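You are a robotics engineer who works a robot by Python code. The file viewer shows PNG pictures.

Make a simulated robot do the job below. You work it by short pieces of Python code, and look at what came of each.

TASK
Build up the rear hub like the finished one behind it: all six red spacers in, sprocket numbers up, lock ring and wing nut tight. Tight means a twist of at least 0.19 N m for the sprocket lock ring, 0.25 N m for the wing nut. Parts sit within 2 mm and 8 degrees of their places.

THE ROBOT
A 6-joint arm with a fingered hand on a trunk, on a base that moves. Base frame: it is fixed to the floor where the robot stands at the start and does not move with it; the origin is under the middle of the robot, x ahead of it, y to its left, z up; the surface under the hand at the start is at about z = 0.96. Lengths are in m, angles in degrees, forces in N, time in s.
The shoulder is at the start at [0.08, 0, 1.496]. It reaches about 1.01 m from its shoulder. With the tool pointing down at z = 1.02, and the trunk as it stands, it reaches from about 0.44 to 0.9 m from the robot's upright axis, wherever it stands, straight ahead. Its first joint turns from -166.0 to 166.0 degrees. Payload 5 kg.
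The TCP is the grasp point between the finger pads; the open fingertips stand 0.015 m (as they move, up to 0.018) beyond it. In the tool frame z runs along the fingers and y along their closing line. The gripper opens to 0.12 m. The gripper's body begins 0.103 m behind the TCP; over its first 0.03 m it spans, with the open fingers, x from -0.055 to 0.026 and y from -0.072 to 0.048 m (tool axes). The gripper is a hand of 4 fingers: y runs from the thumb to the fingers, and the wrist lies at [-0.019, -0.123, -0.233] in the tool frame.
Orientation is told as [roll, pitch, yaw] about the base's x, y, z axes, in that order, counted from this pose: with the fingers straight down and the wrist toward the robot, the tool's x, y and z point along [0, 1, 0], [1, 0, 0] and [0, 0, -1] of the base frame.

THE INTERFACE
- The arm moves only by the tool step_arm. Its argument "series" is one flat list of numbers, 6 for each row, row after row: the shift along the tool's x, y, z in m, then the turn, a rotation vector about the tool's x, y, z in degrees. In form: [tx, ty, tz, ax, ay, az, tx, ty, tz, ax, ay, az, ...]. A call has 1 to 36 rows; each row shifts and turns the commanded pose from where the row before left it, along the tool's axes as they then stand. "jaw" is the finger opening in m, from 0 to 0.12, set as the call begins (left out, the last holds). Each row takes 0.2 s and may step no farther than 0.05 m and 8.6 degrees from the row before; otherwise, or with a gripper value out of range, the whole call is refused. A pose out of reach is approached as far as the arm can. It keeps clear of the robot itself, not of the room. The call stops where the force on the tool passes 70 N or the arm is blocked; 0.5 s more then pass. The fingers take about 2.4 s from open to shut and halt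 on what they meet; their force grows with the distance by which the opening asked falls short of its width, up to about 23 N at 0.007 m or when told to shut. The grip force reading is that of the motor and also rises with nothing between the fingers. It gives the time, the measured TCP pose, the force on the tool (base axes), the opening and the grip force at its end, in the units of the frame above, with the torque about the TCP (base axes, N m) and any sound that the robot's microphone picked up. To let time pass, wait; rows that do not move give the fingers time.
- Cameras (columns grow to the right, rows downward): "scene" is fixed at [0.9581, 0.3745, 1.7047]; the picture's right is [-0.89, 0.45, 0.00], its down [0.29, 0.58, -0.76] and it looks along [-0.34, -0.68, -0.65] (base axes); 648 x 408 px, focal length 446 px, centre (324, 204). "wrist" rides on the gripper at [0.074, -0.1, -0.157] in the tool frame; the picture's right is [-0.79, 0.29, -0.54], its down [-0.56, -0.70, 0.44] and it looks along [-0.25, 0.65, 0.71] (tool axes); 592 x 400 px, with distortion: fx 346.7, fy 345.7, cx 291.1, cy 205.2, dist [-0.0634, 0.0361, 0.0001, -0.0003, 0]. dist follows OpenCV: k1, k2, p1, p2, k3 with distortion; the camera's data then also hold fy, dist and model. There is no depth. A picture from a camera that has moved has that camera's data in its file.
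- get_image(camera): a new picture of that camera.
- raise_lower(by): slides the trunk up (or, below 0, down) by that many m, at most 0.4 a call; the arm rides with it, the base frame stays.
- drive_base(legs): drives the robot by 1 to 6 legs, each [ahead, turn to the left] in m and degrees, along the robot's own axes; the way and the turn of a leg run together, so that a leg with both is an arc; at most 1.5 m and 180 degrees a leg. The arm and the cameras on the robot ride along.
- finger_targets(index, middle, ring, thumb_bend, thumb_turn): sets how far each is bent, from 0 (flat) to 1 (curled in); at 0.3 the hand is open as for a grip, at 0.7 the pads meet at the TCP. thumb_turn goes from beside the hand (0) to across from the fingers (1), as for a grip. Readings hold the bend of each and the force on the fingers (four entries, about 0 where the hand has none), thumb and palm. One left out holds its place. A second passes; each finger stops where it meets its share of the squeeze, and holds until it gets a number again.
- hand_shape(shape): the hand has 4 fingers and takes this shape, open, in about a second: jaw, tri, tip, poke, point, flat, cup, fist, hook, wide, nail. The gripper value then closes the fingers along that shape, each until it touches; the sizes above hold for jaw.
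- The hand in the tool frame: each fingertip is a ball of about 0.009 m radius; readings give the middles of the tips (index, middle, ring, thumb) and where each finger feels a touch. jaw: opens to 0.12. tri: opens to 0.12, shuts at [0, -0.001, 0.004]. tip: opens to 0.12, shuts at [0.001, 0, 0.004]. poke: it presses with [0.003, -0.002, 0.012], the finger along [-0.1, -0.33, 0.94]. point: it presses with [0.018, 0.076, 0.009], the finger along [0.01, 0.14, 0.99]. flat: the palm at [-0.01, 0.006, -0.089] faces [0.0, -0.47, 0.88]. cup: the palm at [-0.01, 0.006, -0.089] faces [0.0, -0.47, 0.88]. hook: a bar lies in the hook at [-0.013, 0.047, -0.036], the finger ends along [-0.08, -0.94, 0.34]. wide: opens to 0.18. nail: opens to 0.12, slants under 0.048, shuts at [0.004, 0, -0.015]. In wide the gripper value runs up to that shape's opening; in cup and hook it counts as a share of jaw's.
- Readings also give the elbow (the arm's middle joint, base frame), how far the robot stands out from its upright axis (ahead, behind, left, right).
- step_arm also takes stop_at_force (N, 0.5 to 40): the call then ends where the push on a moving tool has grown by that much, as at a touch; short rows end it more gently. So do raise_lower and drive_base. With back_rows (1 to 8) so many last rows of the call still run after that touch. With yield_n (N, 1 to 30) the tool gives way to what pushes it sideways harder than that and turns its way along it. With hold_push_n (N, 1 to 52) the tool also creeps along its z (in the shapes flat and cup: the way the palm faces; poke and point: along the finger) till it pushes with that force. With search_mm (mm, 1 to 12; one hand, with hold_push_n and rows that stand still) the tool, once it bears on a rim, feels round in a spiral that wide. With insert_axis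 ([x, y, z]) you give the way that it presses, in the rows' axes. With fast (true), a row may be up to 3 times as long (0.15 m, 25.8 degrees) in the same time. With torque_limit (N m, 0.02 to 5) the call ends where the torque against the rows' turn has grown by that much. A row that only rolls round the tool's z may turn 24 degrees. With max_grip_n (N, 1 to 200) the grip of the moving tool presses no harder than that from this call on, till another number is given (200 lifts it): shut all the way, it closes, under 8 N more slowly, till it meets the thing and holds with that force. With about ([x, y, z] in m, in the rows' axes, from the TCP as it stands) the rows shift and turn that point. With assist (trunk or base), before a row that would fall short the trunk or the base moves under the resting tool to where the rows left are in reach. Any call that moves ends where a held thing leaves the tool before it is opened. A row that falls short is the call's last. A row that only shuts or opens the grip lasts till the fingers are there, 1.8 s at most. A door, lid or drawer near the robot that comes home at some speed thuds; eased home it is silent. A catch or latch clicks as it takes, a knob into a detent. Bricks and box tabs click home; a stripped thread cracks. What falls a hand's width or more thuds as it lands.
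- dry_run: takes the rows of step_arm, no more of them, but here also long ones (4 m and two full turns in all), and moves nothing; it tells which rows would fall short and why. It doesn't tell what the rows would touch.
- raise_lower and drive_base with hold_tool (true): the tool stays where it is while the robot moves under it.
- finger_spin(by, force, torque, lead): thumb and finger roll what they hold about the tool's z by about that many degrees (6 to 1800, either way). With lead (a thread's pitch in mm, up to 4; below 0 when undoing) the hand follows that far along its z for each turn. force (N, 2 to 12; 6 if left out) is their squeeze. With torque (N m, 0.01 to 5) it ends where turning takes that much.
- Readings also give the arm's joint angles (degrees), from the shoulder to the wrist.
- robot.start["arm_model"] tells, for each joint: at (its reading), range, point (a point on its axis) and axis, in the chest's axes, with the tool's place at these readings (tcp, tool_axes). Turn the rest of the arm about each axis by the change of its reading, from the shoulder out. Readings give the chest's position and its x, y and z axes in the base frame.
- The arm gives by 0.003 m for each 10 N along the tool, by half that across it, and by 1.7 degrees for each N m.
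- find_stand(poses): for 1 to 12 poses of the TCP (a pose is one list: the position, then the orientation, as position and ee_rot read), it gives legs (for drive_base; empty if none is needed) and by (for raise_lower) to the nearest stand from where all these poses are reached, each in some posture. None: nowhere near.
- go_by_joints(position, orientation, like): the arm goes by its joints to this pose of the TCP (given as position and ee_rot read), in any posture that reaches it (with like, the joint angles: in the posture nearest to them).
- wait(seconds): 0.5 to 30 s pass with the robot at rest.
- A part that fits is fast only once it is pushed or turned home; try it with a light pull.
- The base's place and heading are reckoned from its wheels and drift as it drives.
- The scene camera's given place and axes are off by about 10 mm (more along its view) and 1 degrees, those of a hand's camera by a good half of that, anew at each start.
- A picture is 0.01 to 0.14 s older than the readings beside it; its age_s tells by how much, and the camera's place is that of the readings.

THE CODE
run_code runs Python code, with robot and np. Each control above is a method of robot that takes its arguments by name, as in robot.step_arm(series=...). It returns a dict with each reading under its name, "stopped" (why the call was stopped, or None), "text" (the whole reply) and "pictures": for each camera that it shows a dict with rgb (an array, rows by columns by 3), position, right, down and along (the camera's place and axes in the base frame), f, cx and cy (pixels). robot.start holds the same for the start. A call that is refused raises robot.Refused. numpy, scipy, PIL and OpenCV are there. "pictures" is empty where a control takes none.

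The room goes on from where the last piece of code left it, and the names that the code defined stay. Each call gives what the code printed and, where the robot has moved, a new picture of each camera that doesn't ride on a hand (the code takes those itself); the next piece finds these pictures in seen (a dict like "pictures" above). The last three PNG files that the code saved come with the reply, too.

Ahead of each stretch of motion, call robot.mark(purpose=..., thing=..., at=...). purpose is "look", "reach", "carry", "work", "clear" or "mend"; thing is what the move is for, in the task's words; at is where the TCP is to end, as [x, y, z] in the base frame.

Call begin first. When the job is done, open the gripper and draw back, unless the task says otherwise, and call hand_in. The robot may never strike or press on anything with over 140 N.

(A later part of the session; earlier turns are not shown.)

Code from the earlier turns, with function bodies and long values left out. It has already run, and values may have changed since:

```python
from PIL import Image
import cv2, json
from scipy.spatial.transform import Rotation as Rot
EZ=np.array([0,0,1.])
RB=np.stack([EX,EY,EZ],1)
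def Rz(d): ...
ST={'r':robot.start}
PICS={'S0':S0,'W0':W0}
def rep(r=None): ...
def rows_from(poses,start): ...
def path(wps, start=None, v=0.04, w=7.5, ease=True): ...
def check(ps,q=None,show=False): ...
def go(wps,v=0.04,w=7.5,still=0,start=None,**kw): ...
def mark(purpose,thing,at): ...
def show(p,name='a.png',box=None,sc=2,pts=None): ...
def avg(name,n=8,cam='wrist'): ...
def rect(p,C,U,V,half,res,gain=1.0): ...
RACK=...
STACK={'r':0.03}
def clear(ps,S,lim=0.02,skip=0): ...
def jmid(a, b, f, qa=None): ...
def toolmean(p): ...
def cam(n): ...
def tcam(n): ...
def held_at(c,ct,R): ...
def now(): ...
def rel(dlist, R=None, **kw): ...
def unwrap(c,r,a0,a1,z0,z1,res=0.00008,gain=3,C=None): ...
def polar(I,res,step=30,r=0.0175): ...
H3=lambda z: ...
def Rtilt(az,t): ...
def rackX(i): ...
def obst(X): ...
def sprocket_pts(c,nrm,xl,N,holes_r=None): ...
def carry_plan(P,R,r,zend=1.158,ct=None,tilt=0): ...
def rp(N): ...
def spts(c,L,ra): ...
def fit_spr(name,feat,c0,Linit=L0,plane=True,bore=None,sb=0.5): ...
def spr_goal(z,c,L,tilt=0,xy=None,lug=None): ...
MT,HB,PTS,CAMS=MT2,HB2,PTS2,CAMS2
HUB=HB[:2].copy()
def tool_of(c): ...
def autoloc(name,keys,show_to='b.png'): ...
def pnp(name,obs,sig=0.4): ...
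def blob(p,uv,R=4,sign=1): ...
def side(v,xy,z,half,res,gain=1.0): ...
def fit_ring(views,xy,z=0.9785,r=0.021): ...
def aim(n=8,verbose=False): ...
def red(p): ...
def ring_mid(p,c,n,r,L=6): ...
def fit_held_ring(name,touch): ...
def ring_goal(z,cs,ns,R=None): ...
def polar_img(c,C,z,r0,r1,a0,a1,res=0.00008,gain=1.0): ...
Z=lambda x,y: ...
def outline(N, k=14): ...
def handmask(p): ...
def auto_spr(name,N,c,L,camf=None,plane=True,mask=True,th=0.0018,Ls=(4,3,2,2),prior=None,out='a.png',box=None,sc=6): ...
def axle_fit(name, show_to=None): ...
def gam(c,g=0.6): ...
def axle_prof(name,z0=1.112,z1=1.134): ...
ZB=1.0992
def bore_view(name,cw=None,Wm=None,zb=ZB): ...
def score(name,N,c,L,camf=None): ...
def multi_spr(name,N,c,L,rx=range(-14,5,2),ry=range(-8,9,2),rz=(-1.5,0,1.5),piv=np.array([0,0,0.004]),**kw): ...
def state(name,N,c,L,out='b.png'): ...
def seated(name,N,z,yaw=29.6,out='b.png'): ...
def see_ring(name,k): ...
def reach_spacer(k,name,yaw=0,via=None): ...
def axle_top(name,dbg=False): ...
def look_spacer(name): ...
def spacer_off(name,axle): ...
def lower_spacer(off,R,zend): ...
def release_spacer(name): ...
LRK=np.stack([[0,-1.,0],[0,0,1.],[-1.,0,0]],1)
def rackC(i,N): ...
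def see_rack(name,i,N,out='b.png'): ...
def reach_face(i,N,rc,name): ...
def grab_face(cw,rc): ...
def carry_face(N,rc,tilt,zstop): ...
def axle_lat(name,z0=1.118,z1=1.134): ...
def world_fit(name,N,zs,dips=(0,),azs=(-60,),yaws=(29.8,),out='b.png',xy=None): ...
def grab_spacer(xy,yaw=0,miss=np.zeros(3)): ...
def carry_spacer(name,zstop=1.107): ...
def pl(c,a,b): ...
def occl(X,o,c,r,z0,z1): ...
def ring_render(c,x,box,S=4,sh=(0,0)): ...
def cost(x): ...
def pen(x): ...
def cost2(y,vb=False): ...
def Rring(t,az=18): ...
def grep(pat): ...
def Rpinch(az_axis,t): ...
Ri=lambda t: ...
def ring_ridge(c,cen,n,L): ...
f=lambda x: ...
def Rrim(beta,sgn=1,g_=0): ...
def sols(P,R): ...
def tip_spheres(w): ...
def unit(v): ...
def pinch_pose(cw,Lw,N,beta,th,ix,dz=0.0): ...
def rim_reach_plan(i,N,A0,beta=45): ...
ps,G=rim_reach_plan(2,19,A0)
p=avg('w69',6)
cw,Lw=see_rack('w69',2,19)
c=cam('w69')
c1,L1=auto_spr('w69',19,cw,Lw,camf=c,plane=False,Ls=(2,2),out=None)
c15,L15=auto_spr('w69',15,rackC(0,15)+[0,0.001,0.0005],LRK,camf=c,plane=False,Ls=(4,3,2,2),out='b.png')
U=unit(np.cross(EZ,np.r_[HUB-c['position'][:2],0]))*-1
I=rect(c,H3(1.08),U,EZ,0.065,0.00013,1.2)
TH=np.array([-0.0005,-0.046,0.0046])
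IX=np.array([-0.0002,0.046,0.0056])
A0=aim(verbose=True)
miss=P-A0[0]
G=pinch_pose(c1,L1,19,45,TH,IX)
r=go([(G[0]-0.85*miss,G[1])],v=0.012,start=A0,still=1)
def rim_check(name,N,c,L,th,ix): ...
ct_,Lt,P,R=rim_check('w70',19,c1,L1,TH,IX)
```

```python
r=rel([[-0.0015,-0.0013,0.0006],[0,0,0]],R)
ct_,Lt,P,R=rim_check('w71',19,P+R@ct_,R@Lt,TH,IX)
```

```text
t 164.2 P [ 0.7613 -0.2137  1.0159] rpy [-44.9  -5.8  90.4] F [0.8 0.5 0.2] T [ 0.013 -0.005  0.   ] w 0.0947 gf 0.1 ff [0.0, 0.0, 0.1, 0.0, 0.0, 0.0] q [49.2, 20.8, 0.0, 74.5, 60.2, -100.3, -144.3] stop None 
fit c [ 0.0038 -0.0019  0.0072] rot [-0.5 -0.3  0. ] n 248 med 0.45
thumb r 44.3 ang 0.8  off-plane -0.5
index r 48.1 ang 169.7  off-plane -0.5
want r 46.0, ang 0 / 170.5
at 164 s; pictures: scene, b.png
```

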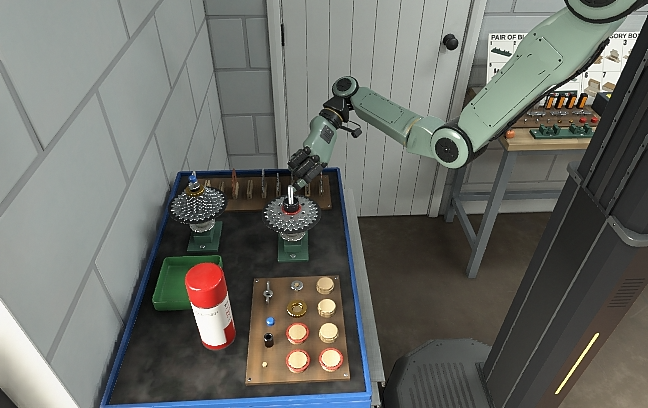

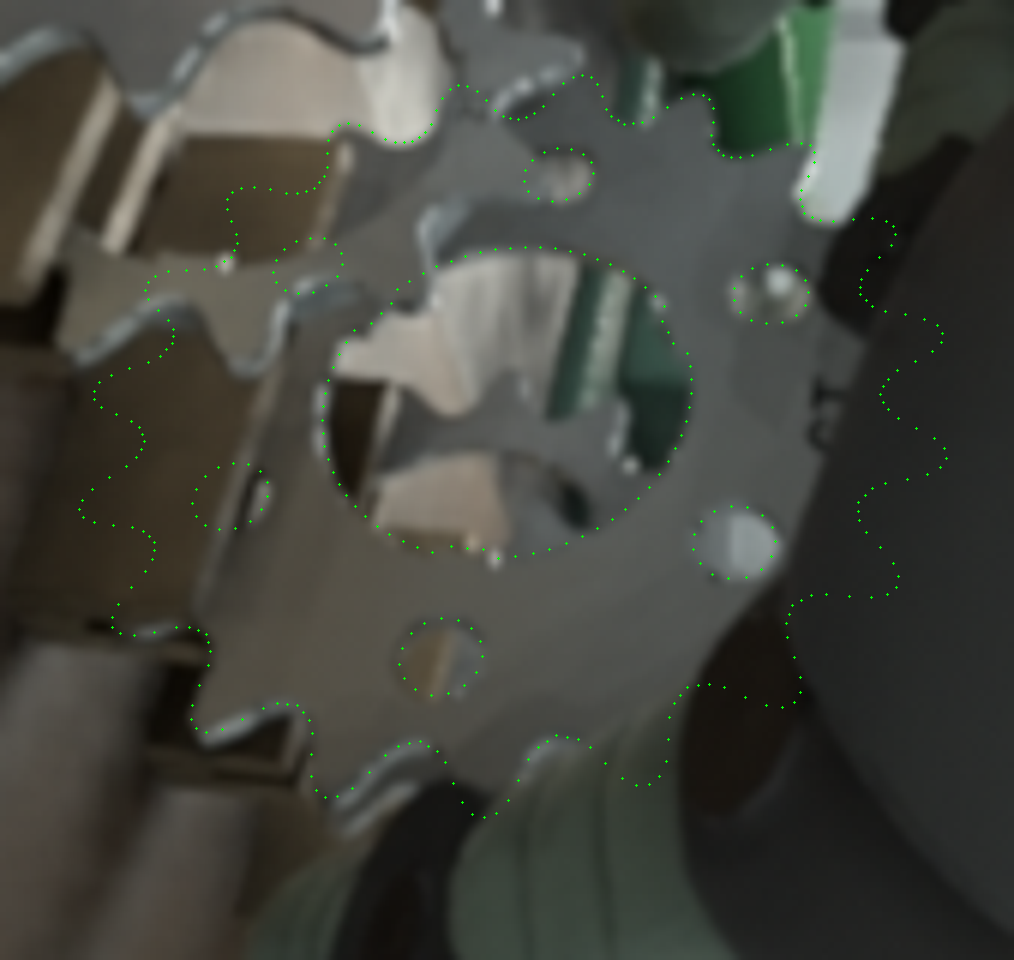

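```python
r=rep(robot.step_arm(series=[0.]*12,jaw=0.0,max_grip_n=10));print(r['fingertips'],r.get('touch'))
ct_,Lt,P,R=rim_check('w72',19,P+R@ct_,R@Lt,np.array(r['fingertips'][3]),np.array(r['fingertips'][0]))
show(gam(PICS['w72'],0.8),'a.png',(200,170,400,400),4.5)
```

```text
t 166.1 P [ 0.762  -0.214   1.0162] rpy [-45.   -5.7  90.5] F [ 2.  -0.   0.9] T [ 0.009  0.004 -0.07 ] w 0.0742 gf 9.8 ff [7.9, 0.0, 0.1, 0.0, 8.3, 0.0] q [49.1, 20.9, 0.0, 74.4, 60.3, -100.3, -144.3] stop None 
[[0.0005, 0.0448, 0.005], [-0.0123, -0.0044, -0.0599], [-0.0336, -0.0086, -0.0683], [0.0004, -0.0475, 0.004]] [[0.0022, 0.0392, 0.0046], None, None, [0.0017, -0.0411, 0.0027]]
fit c [ 0.006  -0.0015  0.0056] rot [ 2.1 -0.3  0.4] n 242 med 0.54
thumb r 46.3 ang 0.4  off-plane -2.4
index r 46.5 ang 168.9  off-plane -2.4
want r 46.0, ang 0 / 170.5
at 166 s; pictures: scene, b.png, a.png
```

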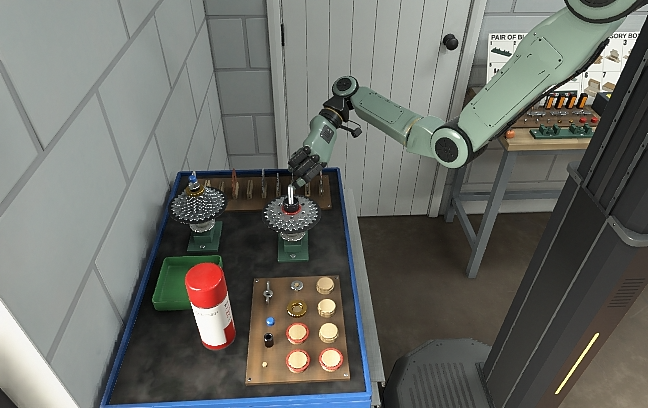

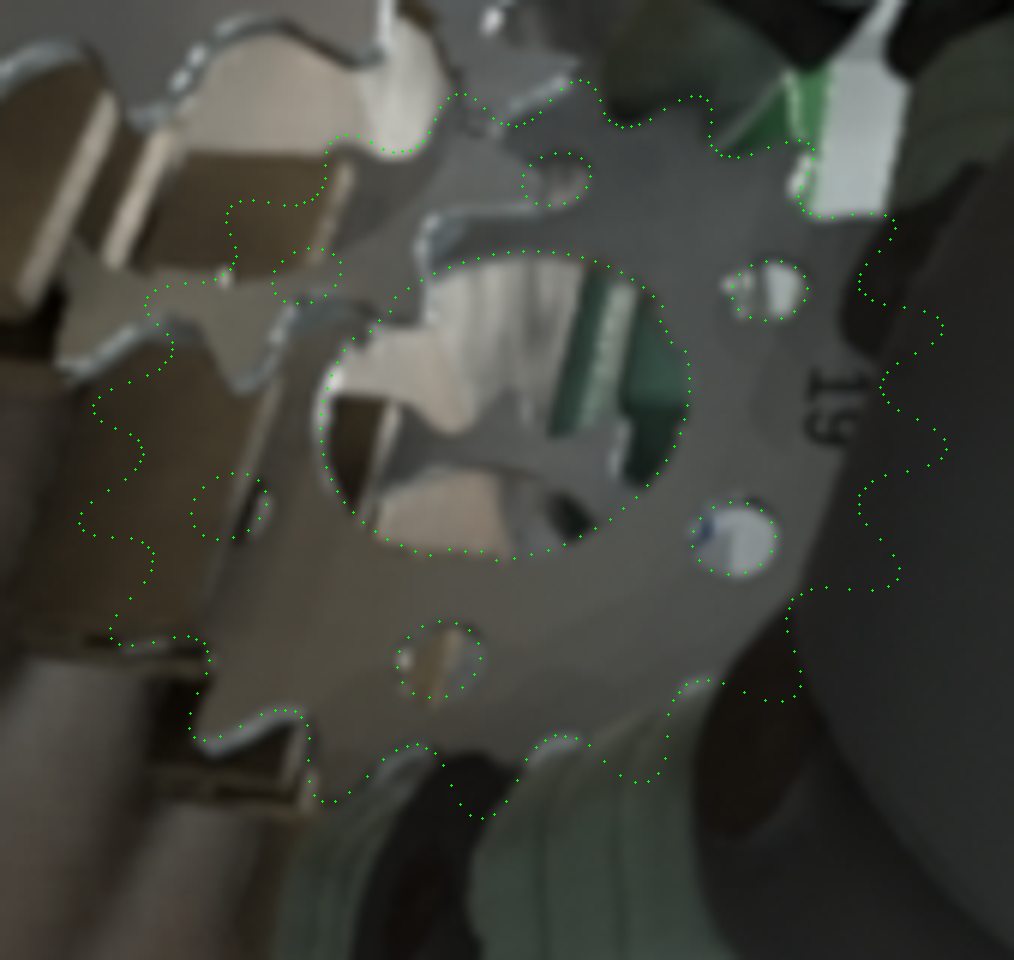

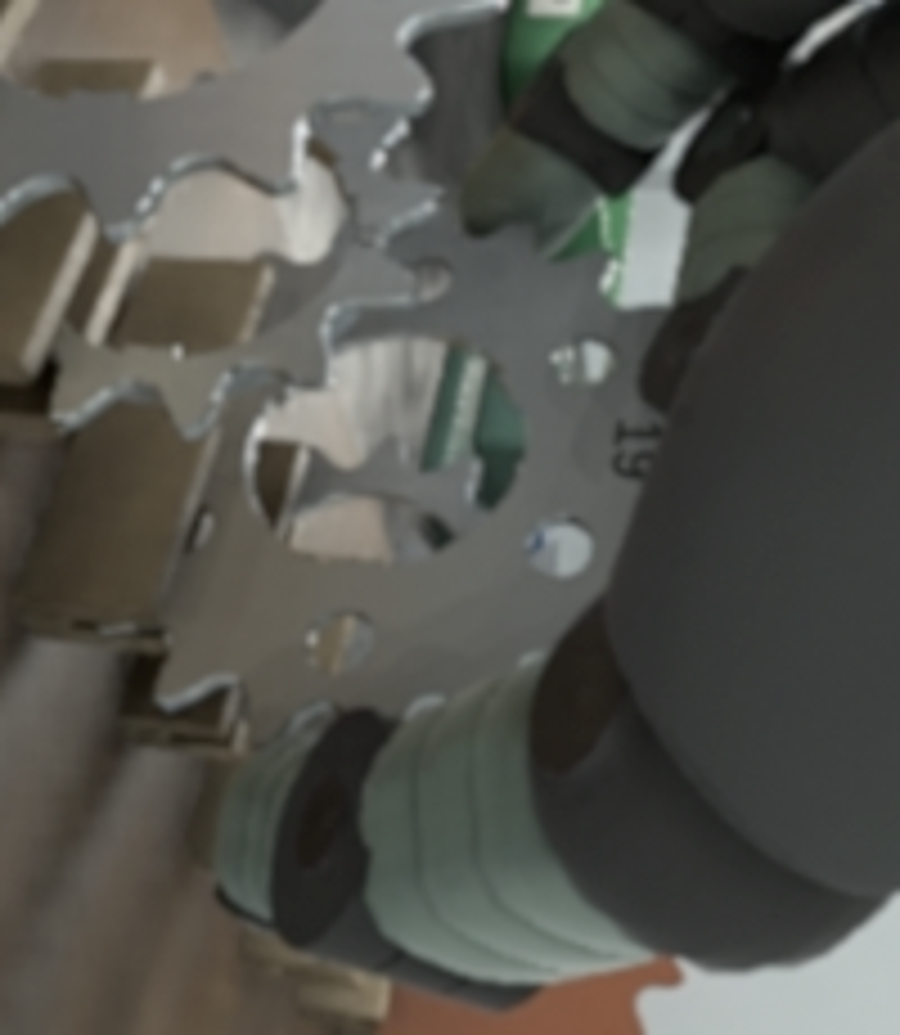

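```python
LUG2=150.0
def rim_goal(z,c,L,xy=None,lug=None):
    R=Rz(LUG2 if lug is None else lug)@L.T;return np.r_[HUB if xy is None else xy,z]-R@c,R
def plate_spheres(c,L,N):
    t=np.linspace(0,2*np.pi,24,endpoint=False)
    return np.array([np.r_[c+L@[rr*np.cos(a),rr*np.sin(a),-0.0009],0.001] for a in t for rr in (rp(N)+0.003,0.0185)])
def rim_carry_plan(N,c,L,A0,zstop):
    P,R=A0;cw_=P+R@c;up=(P+[0,0,0.06],R);end=rim_goal(1.157,c,L);Rm=jmid(up,end,[0.12,0.48,0.85])
    hx=lambda f:cw_[0]+(HUB[0]-cw_[0])*f
    wps=[(P+[0,0,0.028],R),held_at([hx(0.03),-0.205,1.088],c,Rm[0]),held_at([hx(0.5),-0.145,1.148],c,Rm[1]),held_at([hx(0.9),-0.06,1.172],c,Rm[2]),end]
    ps=[(P+[0,0,0.004],R)];ps+=path(wps,ps[0],v=0.036,w=7.5);n1=len(ps);ps+=path([rim_goal(zstop,c,L)],ps[-1],v=0.016)
    return ps,n1
del RACK[2]
A0=aim(verbose=True);ps,n1=rim_carry_plan(19,ct_,Lt,A0,ZB+0.009);check(ps,show=True);clear(ps,tip_spheres(0.075),0.025);clear(ps,plate_spheres(ct_,Lt,19),0.025,2)
```

```text
aim-reading [-0.97  0.1   0.3  -4.4  -3.19  3.68] rms 0.4529431389777591
[[  49.   21.   75.   60. -101. -144.    0.]
 [  49.   21.   79.   61. -102. -141.    0.]
 [  49.   21.   84.   61. -103. -129.    0.]
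 [  48.   21.   88.   60. -104. -118.    0.]
 [  47.   21.   91.   59. -103. -108.    0.]
 [  46.   20.   94.   58. -102.  -99.    0.]
 [  45.   20.   97.   57. -101.  -89.    0.]
 [  44.   20.  100.   55. -101.  -80.    0.]
 [  43.   19.  102.   54. -100.  -71.    0.]
 [  42.   19.  104.   51.  -99.  -62.    0.]
 [  41.   18.  106.   49.  -99.  -53.    0.]
 [  40.   18.  108.   48.  -98.  -45.    0.]
 [  40.   16.  110.   47.  -97.  -37.    0.]
 [  39.   14.  113.   46.  -95.  -29.    0.]
 [  38.   13.  115.   44.  -93.  -21.    0.]
 [  37.   11.  118.   42.  -91.  -13.    0.]
 [  36.    9.  120.   40.  -90.   -4.    0.]
 [  34.    7.  123.   37.  -88.    4.    0.]
 [  32.    4.  125.   35.  -85.   12.    0.]
 [  30.    1.  126.   33.  -81.   20.    0.]
 [  27.   -3.  127.   30.  -76.   27.    0.]
 [  26.   -5.  128.   29.  -73.   31.    0.]
 [  26.   -5.  127.   29.  -72.   30.    0.]
 [  26.   -6.  125.   30.  -70.   29.    0.]
 [  26.   -7.  124.   30.  -68.   28.    0.]
 [  26.   -7.  122.   31.  -66.   27.    0.]
 [  26.   -7.  122.   31.  -66.   26.    0.]]
rows 27 margin [115.  59.  19. 103.  11.  28.] err 0.0 maxstep [ 3.  4.  5.  3.  5. 12.] end [ 26.  -7. 122.  31. -66.  26.]
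clear {'hub': (0.0174, 26)}
clear {'hub': (0.0072, 26)}
at 166 s; pictures: scene
```

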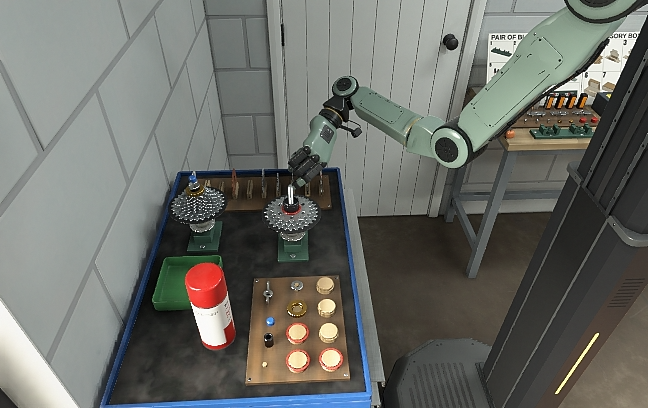

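```python
mark('carry','19-tooth sprocket',ps[-1][0])
r=rel([[-0.0005,0,0.004],[0,0,0.010],[0,0,0.010]],A0[1]);print(r['fingertips'],r.get('touch'))
P,R=now()
ct_,Lt,P,R=rim_check('w73',19,P+R@ct_,R@Lt,np.array(r['fingertips'][3]),np.array(r['fingertips'][0]))
```

```text
t 167.2 P [ 0.7637 -0.215   1.0413] rpy [-45.2  -5.4  90.6] F [ 5.3 -0.7  3.7] T [-0.031 -0.003  0.   ] w 0.0482 gf 10.1 ff [5.0, 0.0, 0.0, 0.1, 5.5, 0.0] q [49.1, 20.9, 0.0, 78.5, 60.9, -102.1, -140.9] stop None 
[[-0.0003, 0.0313, 0.0046], [-0.011, -0.0032, -0.0693], [-0.0333, -0.0053, -0.0777], [-0.0014, -0.034, 0.0031]] [[0.0064, 0.0268, 0.003], None, None, [0.0055, -0.0303, 0.0018]]
fit c [0.0035 0.0027 0.0108] rot [-6.1  1.4  2.1] n 152 med 0.78
thumb r 37.8 ang 5.4  off-plane 3.7
index r 29.4 ang 158.4  off-plane 3.1
want r 46.0, ang 0 / 170.5
at 167 s; pictures: scene, b.png
```

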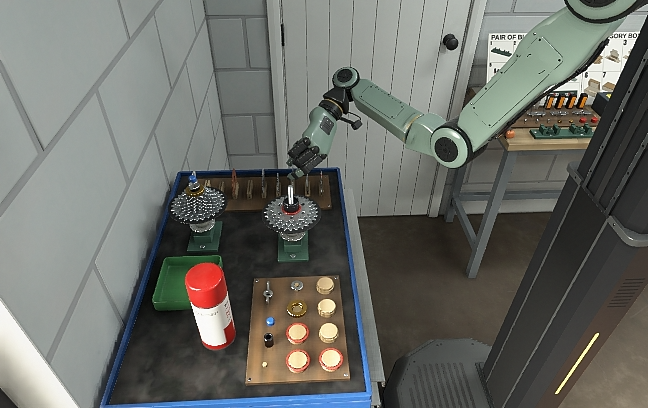

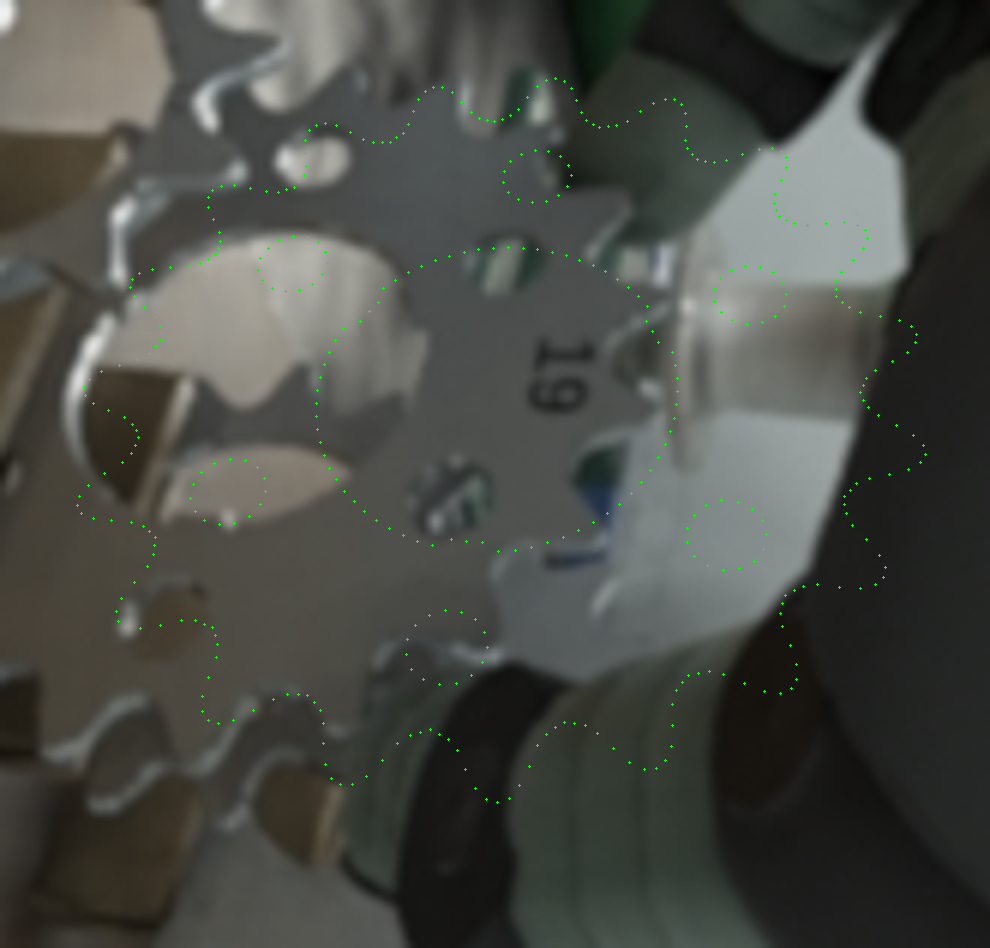

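```python
RACK[2]=(19,0.041)
mark('mend','19-tooth sprocket',G[0])
A0=aim()
def pinch_pose(cw,Lw,N,beta,th,ix,dz=0.0,du=-0.002):
    rb=rp(N)+0.0077
    m=cw+Lw@[0,du,-0.0009+dz];ey=-Lw[:,0];n=Lw[:,2];u=Lw[:,1];bb=np.radians(beta)
    zd=-(np.sin(bb)*n+np.cos(bb)*u);th=np.array(th);ix=np.array(ix);ty=unit(ix-th);tz=unit(EZ-ty*ty[2])
    R=np.stack([np.cross(ey,zd),ey,zd],1)@np.stack([np.cross(ty,tz),ty,tz],1).T
    return m-R@(th+ix)/2,R
TH=np.array([0.0003,-0.046,0.0041]);IX=np.array([0.0004,0.046,0.0051])
G=pinch_pose(c1,LRK,19,45,TH,IX,dz=0.0008)
ps=[A0]*4+path([G],A0,v=0.011)
r=rep(robot.step_arm(series=rows_from(ps,A0)+[0.]*6,jaw=0.092))
ct_,Lt,P,R=rim_check('w74',19,c1,L1,TH,IX)
print(P+R@ct_,np.degrees(Rot.from_matrix(LRK.T@R@Lt).as_rotvec()))
```

```text
t 170.3 P [ 0.7633 -0.2124  1.0071] rpy [-45.   -0.7  90.1] F [0.1 0.2 0.4] T [-0.022  0.001  0.   ] w 0.0899 gf 0.1 ff [0.0, 0.0, 0.1, 0.1, 0.0, 0.1] q [47.9, 18.8, 0.0, 78.0, 56.5, -98.1, -145.6] stop None 
fit c [-0.0009 -0.0014  0.0015] rot [ 2.   0.4 -0.2] n 211 med 0.42
thumb r 44.7 ang -3.7  off-plane 0.5
index r 47.5 ang -176.0  off-plane -1.1
want r 46.0, ang 0 / 170.5
[ 0.7641 -0.2129  1.0071] [ 2.1677  0.7892 -0.3588]
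at 170 s; pictures: scene, b.png
```

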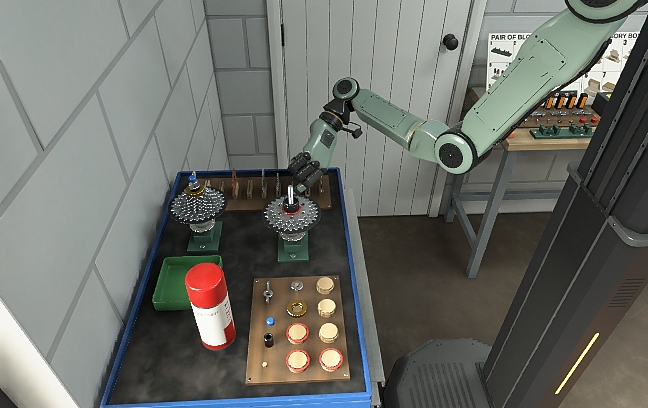

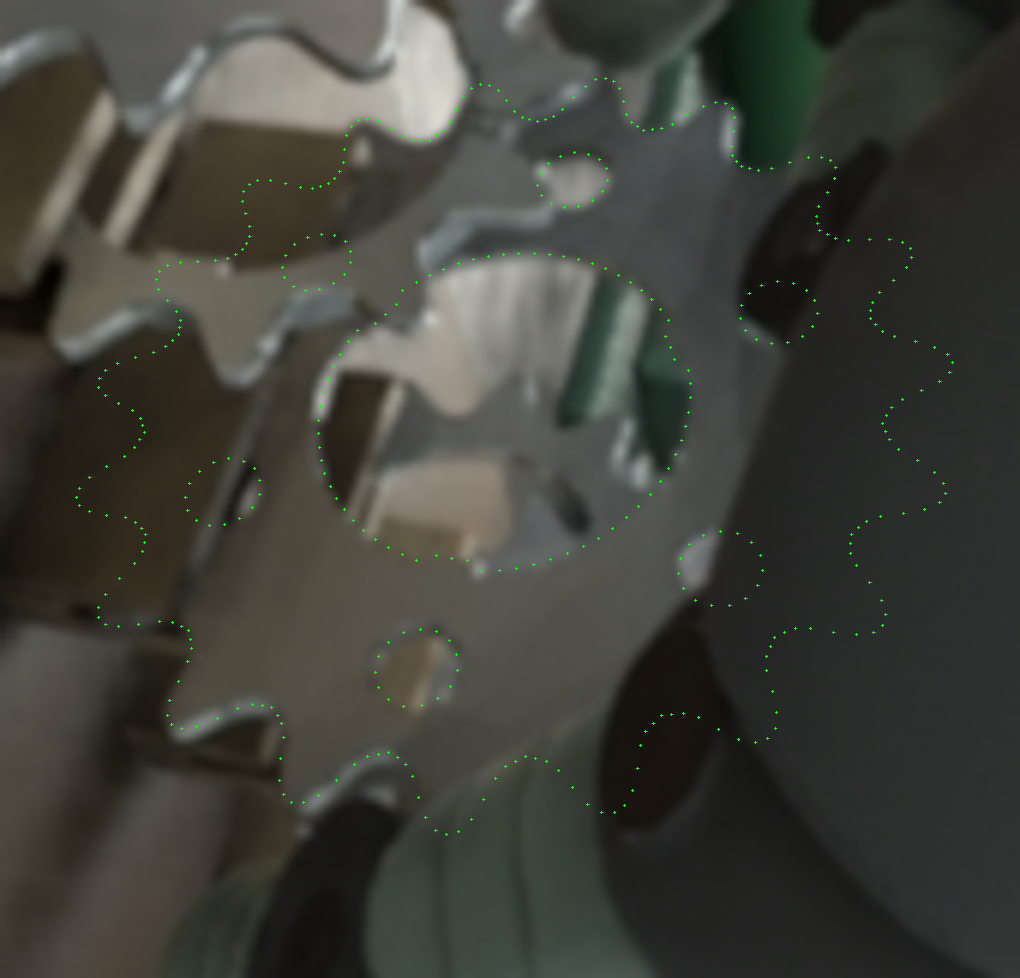

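```python
r=rep(robot.step_arm(series=[0.]*18,jaw=0.0,max_grip_n=14));print(r['fingertips'],r.get('touch'),RB.T@r['mean force'])
def touch_off(r,L):
    for k in (3,0):
        t=r.get('touch',[None]*4)[k]
        if t is not None: print('thumb' if k else 'index','ball - touch in plate axes',(L.T@(np.array(r['fingertips'][k])-t)*1000).round(1))
touch_off(r,Lt)
ct_,Lt,P,R=rim_check('w75',19,P+R@ct_,R@Lt,np.array(r['fingertips'][3]),np.array(r['fingertips'][0]))
print(P+R@ct_,np.degrees(Rot.from_matrix(LRK.T@R@Lt).as_rotvec()))
```

```text
t 172.2 P [ 0.7633 -0.2123  1.0082] rpy [-45.   -0.7  90. ] F [ 2.1 -0.1 -0.3] T [ 0.067 -0.003 -0.13 ] w 0.0711 gf 13.7 ff [13.8, 0.1, 0.0, 0.0, 13.2, 0.0] q [47.8, 18.8, 0.0, 78.0, 56.6, -97.9, -145.4] stop None 
[[-0.0006, 0.0429, 0.0046], [-0.0108, -0.005, -0.067], [-0.0326, -0.0071, -0.0762], [-0.0005, -0.0478, 0.0024]] [[0.0023, 0.0394, 0.0008], None, None, [-0.0002, -0.0415, -0.0003]] [1.4186 0.2514 0.26  ]
thumb ball - touch in plate axes [ 6.3 -1.8 -2. ]
index ball - touch in plate axes [-3.4 -0.8 -4.7]
fit c [ 0.0004 -0.0007 -0.0007] rot [ 0.6 -0.3  2. ] n 207 med 0.45
thumb r 47.1 ang -4.3  off-plane -1.5
index r 43.7 ang -178.0  off-plane -3.8
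want r 46.0, ang 0 / 170.5
[ 0.7622 -0.2123  1.0082] [2.7472 0.4163 1.6077]
at 172 s; pictures: scene, b.png
```

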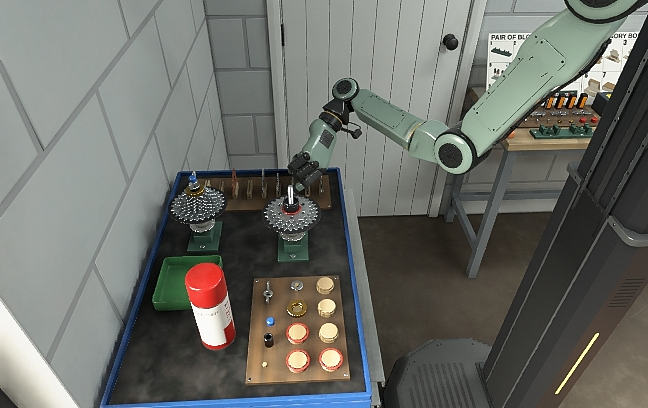

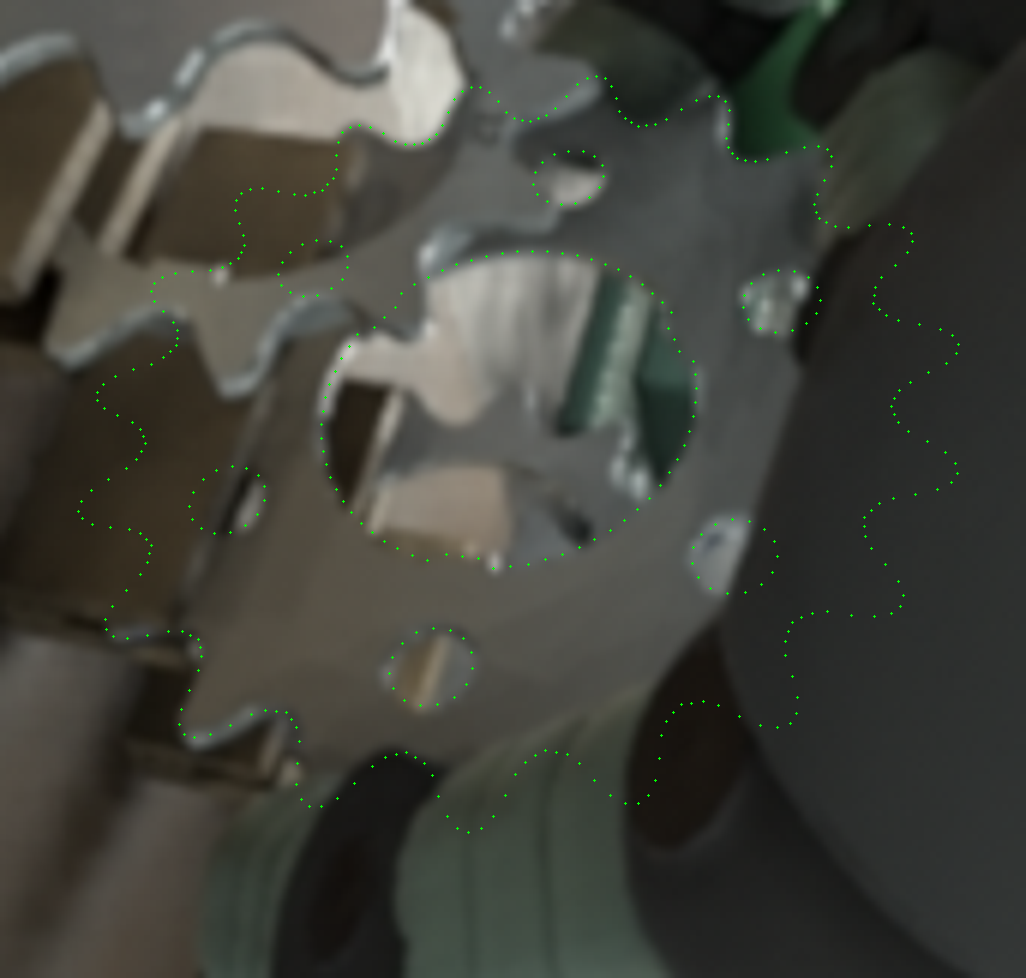

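```python
r=rep(robot.wait(seconds=1.0));print(r['fingertips'],r.get('touch'),RB.T@r['mean force'],r['bend']);touch_off(r,Lt)
ct_,Lt,P,R=rim_check('w76',19,P+R@ct_,R@Lt,np.array(r['fingertips'][3]),np.array(r['fingertips'][0]))
ims=[]
for n in ('w74','w75','w76'):
    c=tcam(n);show(gam(c,0.55),'t.png',(285,130,395,250),4,pts=np.array(PICS[n]['tips'])[[0]]);ims.append(np.array(Image.open('t.png')))
Image.fromarray(np.concatenate(ims,1)).save('a.png')
s=avg('S22',8,'scene');show(gam(cam('S22'),0.8),'c.png',(265,140,335,210),13)
```

```text
t 173.2 P [ 0.7633 -0.2122  1.0081] rpy [-45.   -0.7  90. ] F [2.6 0.7 0.3] T [ 0.075 -0.022 -0.15 ] w 0.0711 gf 14.6 ff [13.9, 0.0, 0.0, 0.1, 13.2, 0.1] q [47.8, 18.8, 0.0, 78.0, 56.6, -97.9, -145.4] stop None 
[[-0.0006, 0.0429, 0.0046], [-0.0108, -0.0032, -0.0706], [-0.0336, -0.0046, -0.0783], [-0.0005, -0.0478, 0.0024]] [[0.0023, 0.0383, 0.0005], None, None, [-0.0004, -0.0407, -0.0002]] [ 3.2378  0.635  -0.22  ] [0.46, 1.0, 1.0, 0.46, 1.0]
thumb ball - touch in plate axes [ 7.  -2.1 -1.8]
index ball - touch in plate axes [-4.6 -0.9 -4.9]
fit c [ 0.0001 -0.0003 -0.0001] rot [ 0.2  0.3 -0.2] n 207 med 0.46
thumb r 47.5 ang -3.7  off-plane -0.6
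index r 43.3 ang -178.0  off-plane -3.3
want r 46.0, ang 0 / 170.5
at 173 s; pictures: scene, t.png, a.png, c.png
```

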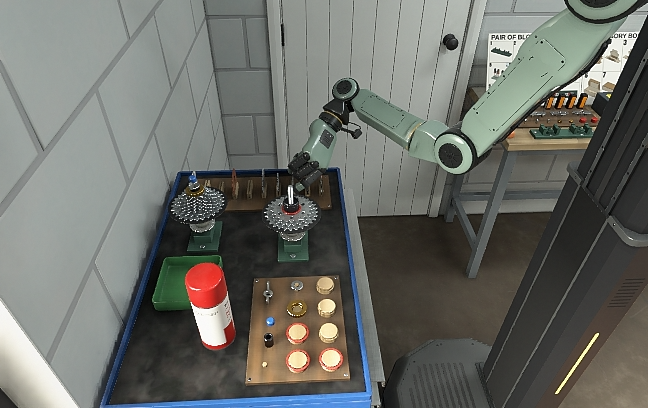

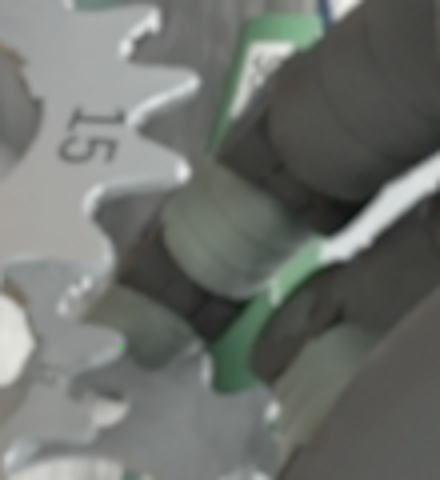

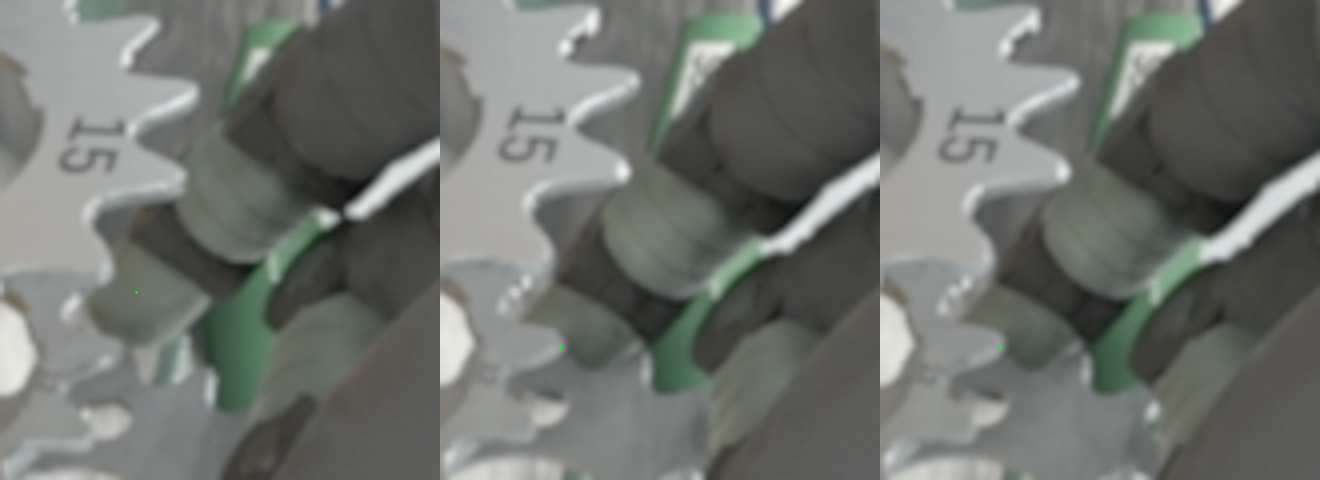

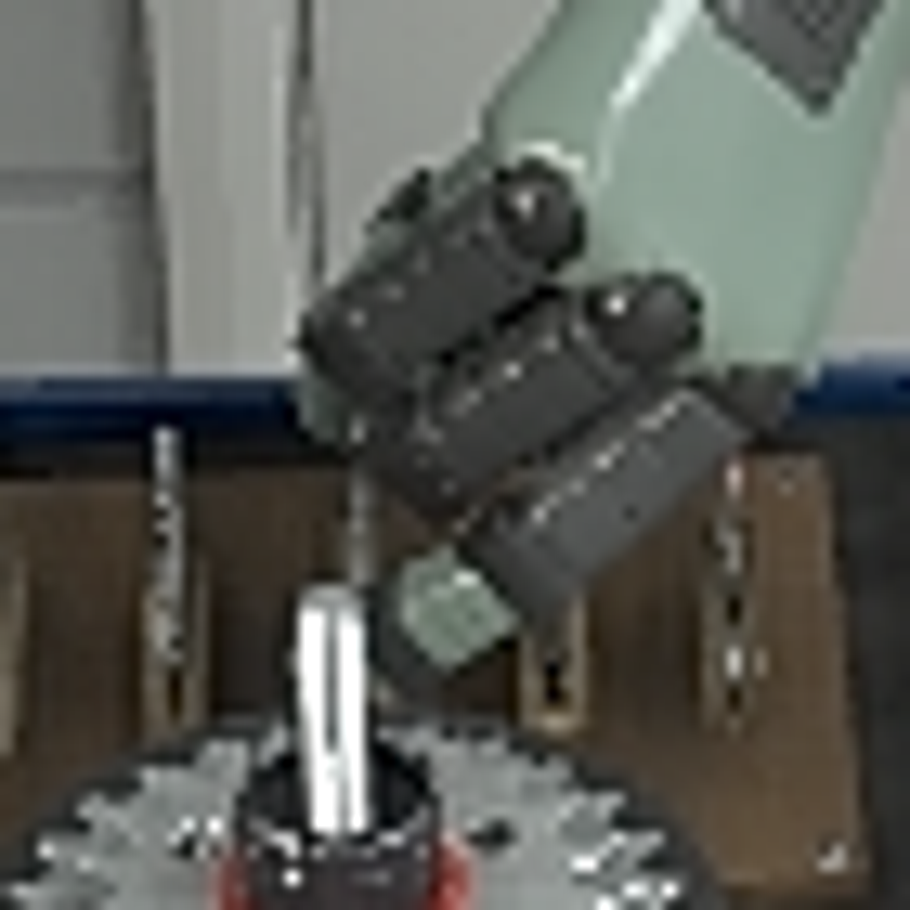

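```python
A0=aim();m=np.array([0,0,0.0045]);R1=Rz(1.2)@A0[1];tg=held_at(A0[0]+A0[1]@m+[-0.0027,-0.0008,0.0008],m,R1)
mark('mend','19-tooth sprocket',tg[0])
r=rep(robot.step_arm(series=rows_from([A0,tg,tg],A0),jaw=0.085))
ct_,Lt,P,R=rim_check('w77',19,P+R@ct_,R@Lt,TH,IX)
print(P+R@ct_,np.degrees(Rot.from_matrix(LRK.T@R@Lt).as_rotvec()),r['fingertips'])
```

```text
t 175.0 P [ 0.7577 -0.2132  1.0091] rpy [-45.1  -0.5  91.5] F [ 0.4 -0.5  0.1] T [0.014 0.017 0.03 ] w 0.0845 gf 0.2 ff [0.1, 0.0, 0.0, 0.0, 0.0, 0.1] q [48.3, 19.2, 0.0, 77.6, 56.6, -99.5, -146.6] stop None 
fit c [-0.0027 -0.0005  0.0051] rot [-0.5 -0.2 -1.7] n 204 med 0.49
thumb r 45.6 ang -1.8  off-plane 3.0
index r 46.5 ang -177.6  off-plane 3.9
want r 46.0, ang 0 / 170.5
[ 0.7629 -0.2128  1.0074] [ 2.4085  0.5189 -0.3206] [[0.0, 0.0507, 0.0053], [-0.0111, -0.0035, -0.0563], [-0.0333, -0.0078, -0.0666], [0.0001, -0.0526, 0.003]]
at 175 s; pictures: scene, b.png
```

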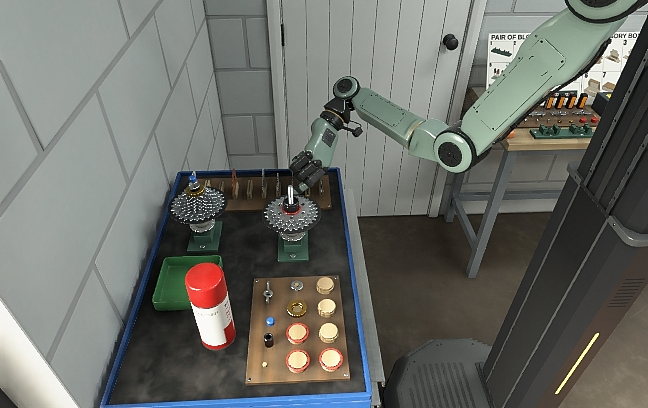

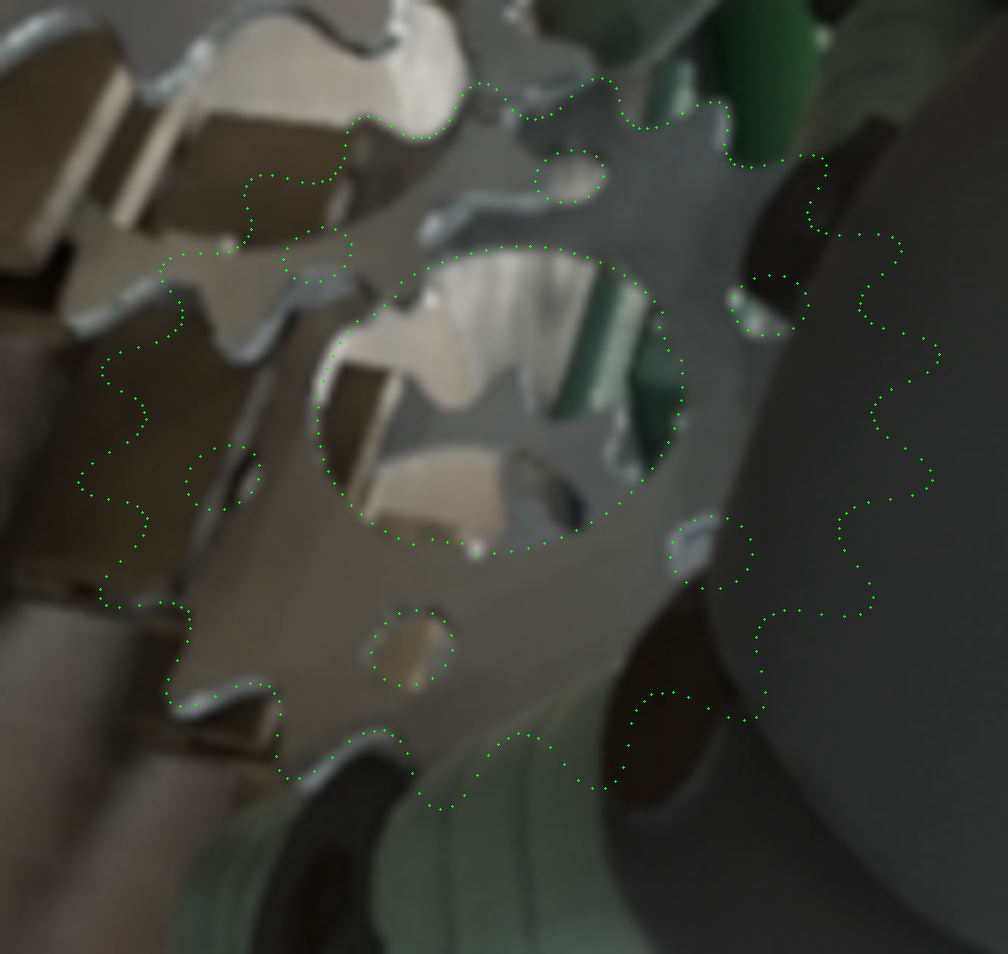

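```python
r=rep(robot.step_arm(series=[0.]*18,jaw=0.0,max_grip_n=7));print(r['fingertips'],r.get('touch'),RB.T@r['mean force'])
touch_off(r,Lt)
ct_,Lt,P,R=rim_check('w78',19,P+R@ct_,R@Lt,np.array(r['fingertips'][3]),np.array(r['fingertips'][0]))
print(P+R@ct_,np.degrees(Rot.from_matrix(LRK.T@R@Lt).as_rotvec()))
```

```text
t 176.7 P [ 0.7575 -0.2132  1.0091] rpy [-44.9  -0.6  91.6] F [-0.5 -0.8  0.2] T [-0.041 -0.007  0.09 ] w 0.0739 gf 7.0 ff [5.9, 0.0, 0.1, 0.0, 6.4, 0.0] q [48.3, 19.2, 0.0, 77.6, 56.5, -99.6, -146.7] stop None 
[[0.0008, 0.0481, 0.0047], [-0.0107, -0.0035, -0.0667], [-0.0331, -0.0069, -0.0749], [0.0, -0.0474, 0.0035]] [[-0.0009, 0.0411, 0.0068], None, None, [-0.0027, -0.039, 0.0031]] [-0.0724 -0.283   0.23  ]
thumb ball - touch in plate axes [ 8.4 -2.2  1.6]
index ball - touch in plate axes [-7.   0.4  2.8]
fit c [-0.0031  0.      0.0033] rot [-2.8 -1.9  3.1] n 203 med 0.49
thumb r 47.5 ang -6.1  off-plane 0.4
index r 48.1 ang -178.8  off-plane 5.3
want r 46.0, ang 0 / 170.5
[ 0.7617 -0.2123  1.009 ] [-0.4265 -1.4742  2.7512]
at 177 s; pictures: scene, b.png
```

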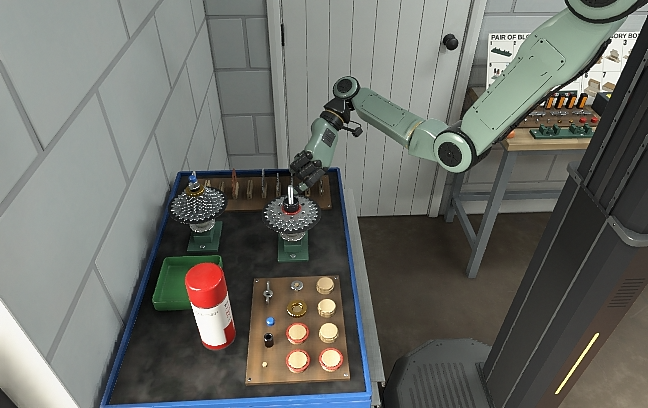

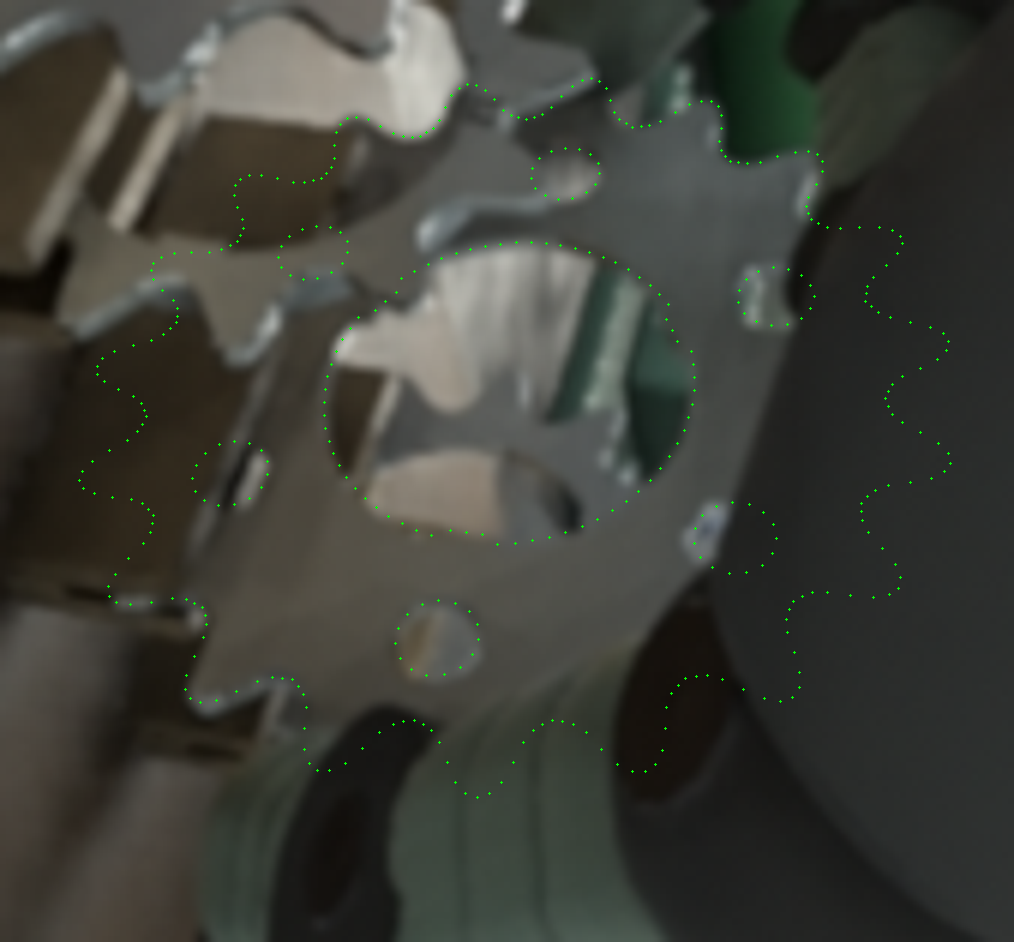

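```python
A0=aim();m=np.array([0,0,0.0045]);R1=Rz(-0.8)@A0[1];c0=A0[0]+A0[1]@m;print('aim-now',A0[0]-P)
mark('carry','19-tooth sprocket',H3(1.11))
ps=[held_at(c0+[-0.0005,0,dz],m,R1) for dz in (0.003,0.008,0.013,0.018,0.023)]
r=rep(robot.step_arm(series=rows_from(ps,A0),stop_at_force=4,max_grip_n=9));print(r['fingertips'],r.get('touch'));touch_off(r,Lt)
P,R=now()
ct_,Lt,P,R=rim_check('w79',19,P+R@ct_,R@Lt,np.array(r['fingertips'][3]),np.array(r['fingertips'][0]))
```

```text
aim-now [ 0.0012 -0.0013  0.0007]
t 177.7 P [ 0.754  -0.2141  1.0123] rpy [-44.6  -0.7  90.9] F [-9.6  1.4  2.4] T [0.027 0.012 0.01 ] w 0.0569 gf 9.4 ff [8.8, 0.0, 0.0, 0.0, 8.2, 0.1] q [48.5, 18.7, 0.0, 79.0, 56.5, -99.9, -145.4] stop stopped in row 3: the force on the tool changed by as much as was asked; the commanded pose now lies on the row's line, as far along as the tool got 
[[0.0008, 0.0377, 0.0054], [-0.0107, -0.003, -0.0677], [-0.0324, -0.005, -0.0763], [0.0017, -0.0354, 0.0036]] [[-0.0042, 0.0393, 0.0125], None, None, [-0.0031, -0.0381, 0.0117]]
thumb ball - touch in plate axes [-2.1  2.4  9.3]
index ball - touch in plate axes [2.1 1.3 8.5]
fit c [-0.0104  0.0086  0.0201] rot [-8.7  9.8 -2.6] n 164 med 0.82
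thumb r 41.4 ang -1.3  off-plane 26.2
index r 31.0 ang -179.9  off-plane 16.1
want r 46.0, ang 0 / 170.5
at 178 s; pictures: scene, b.png
```

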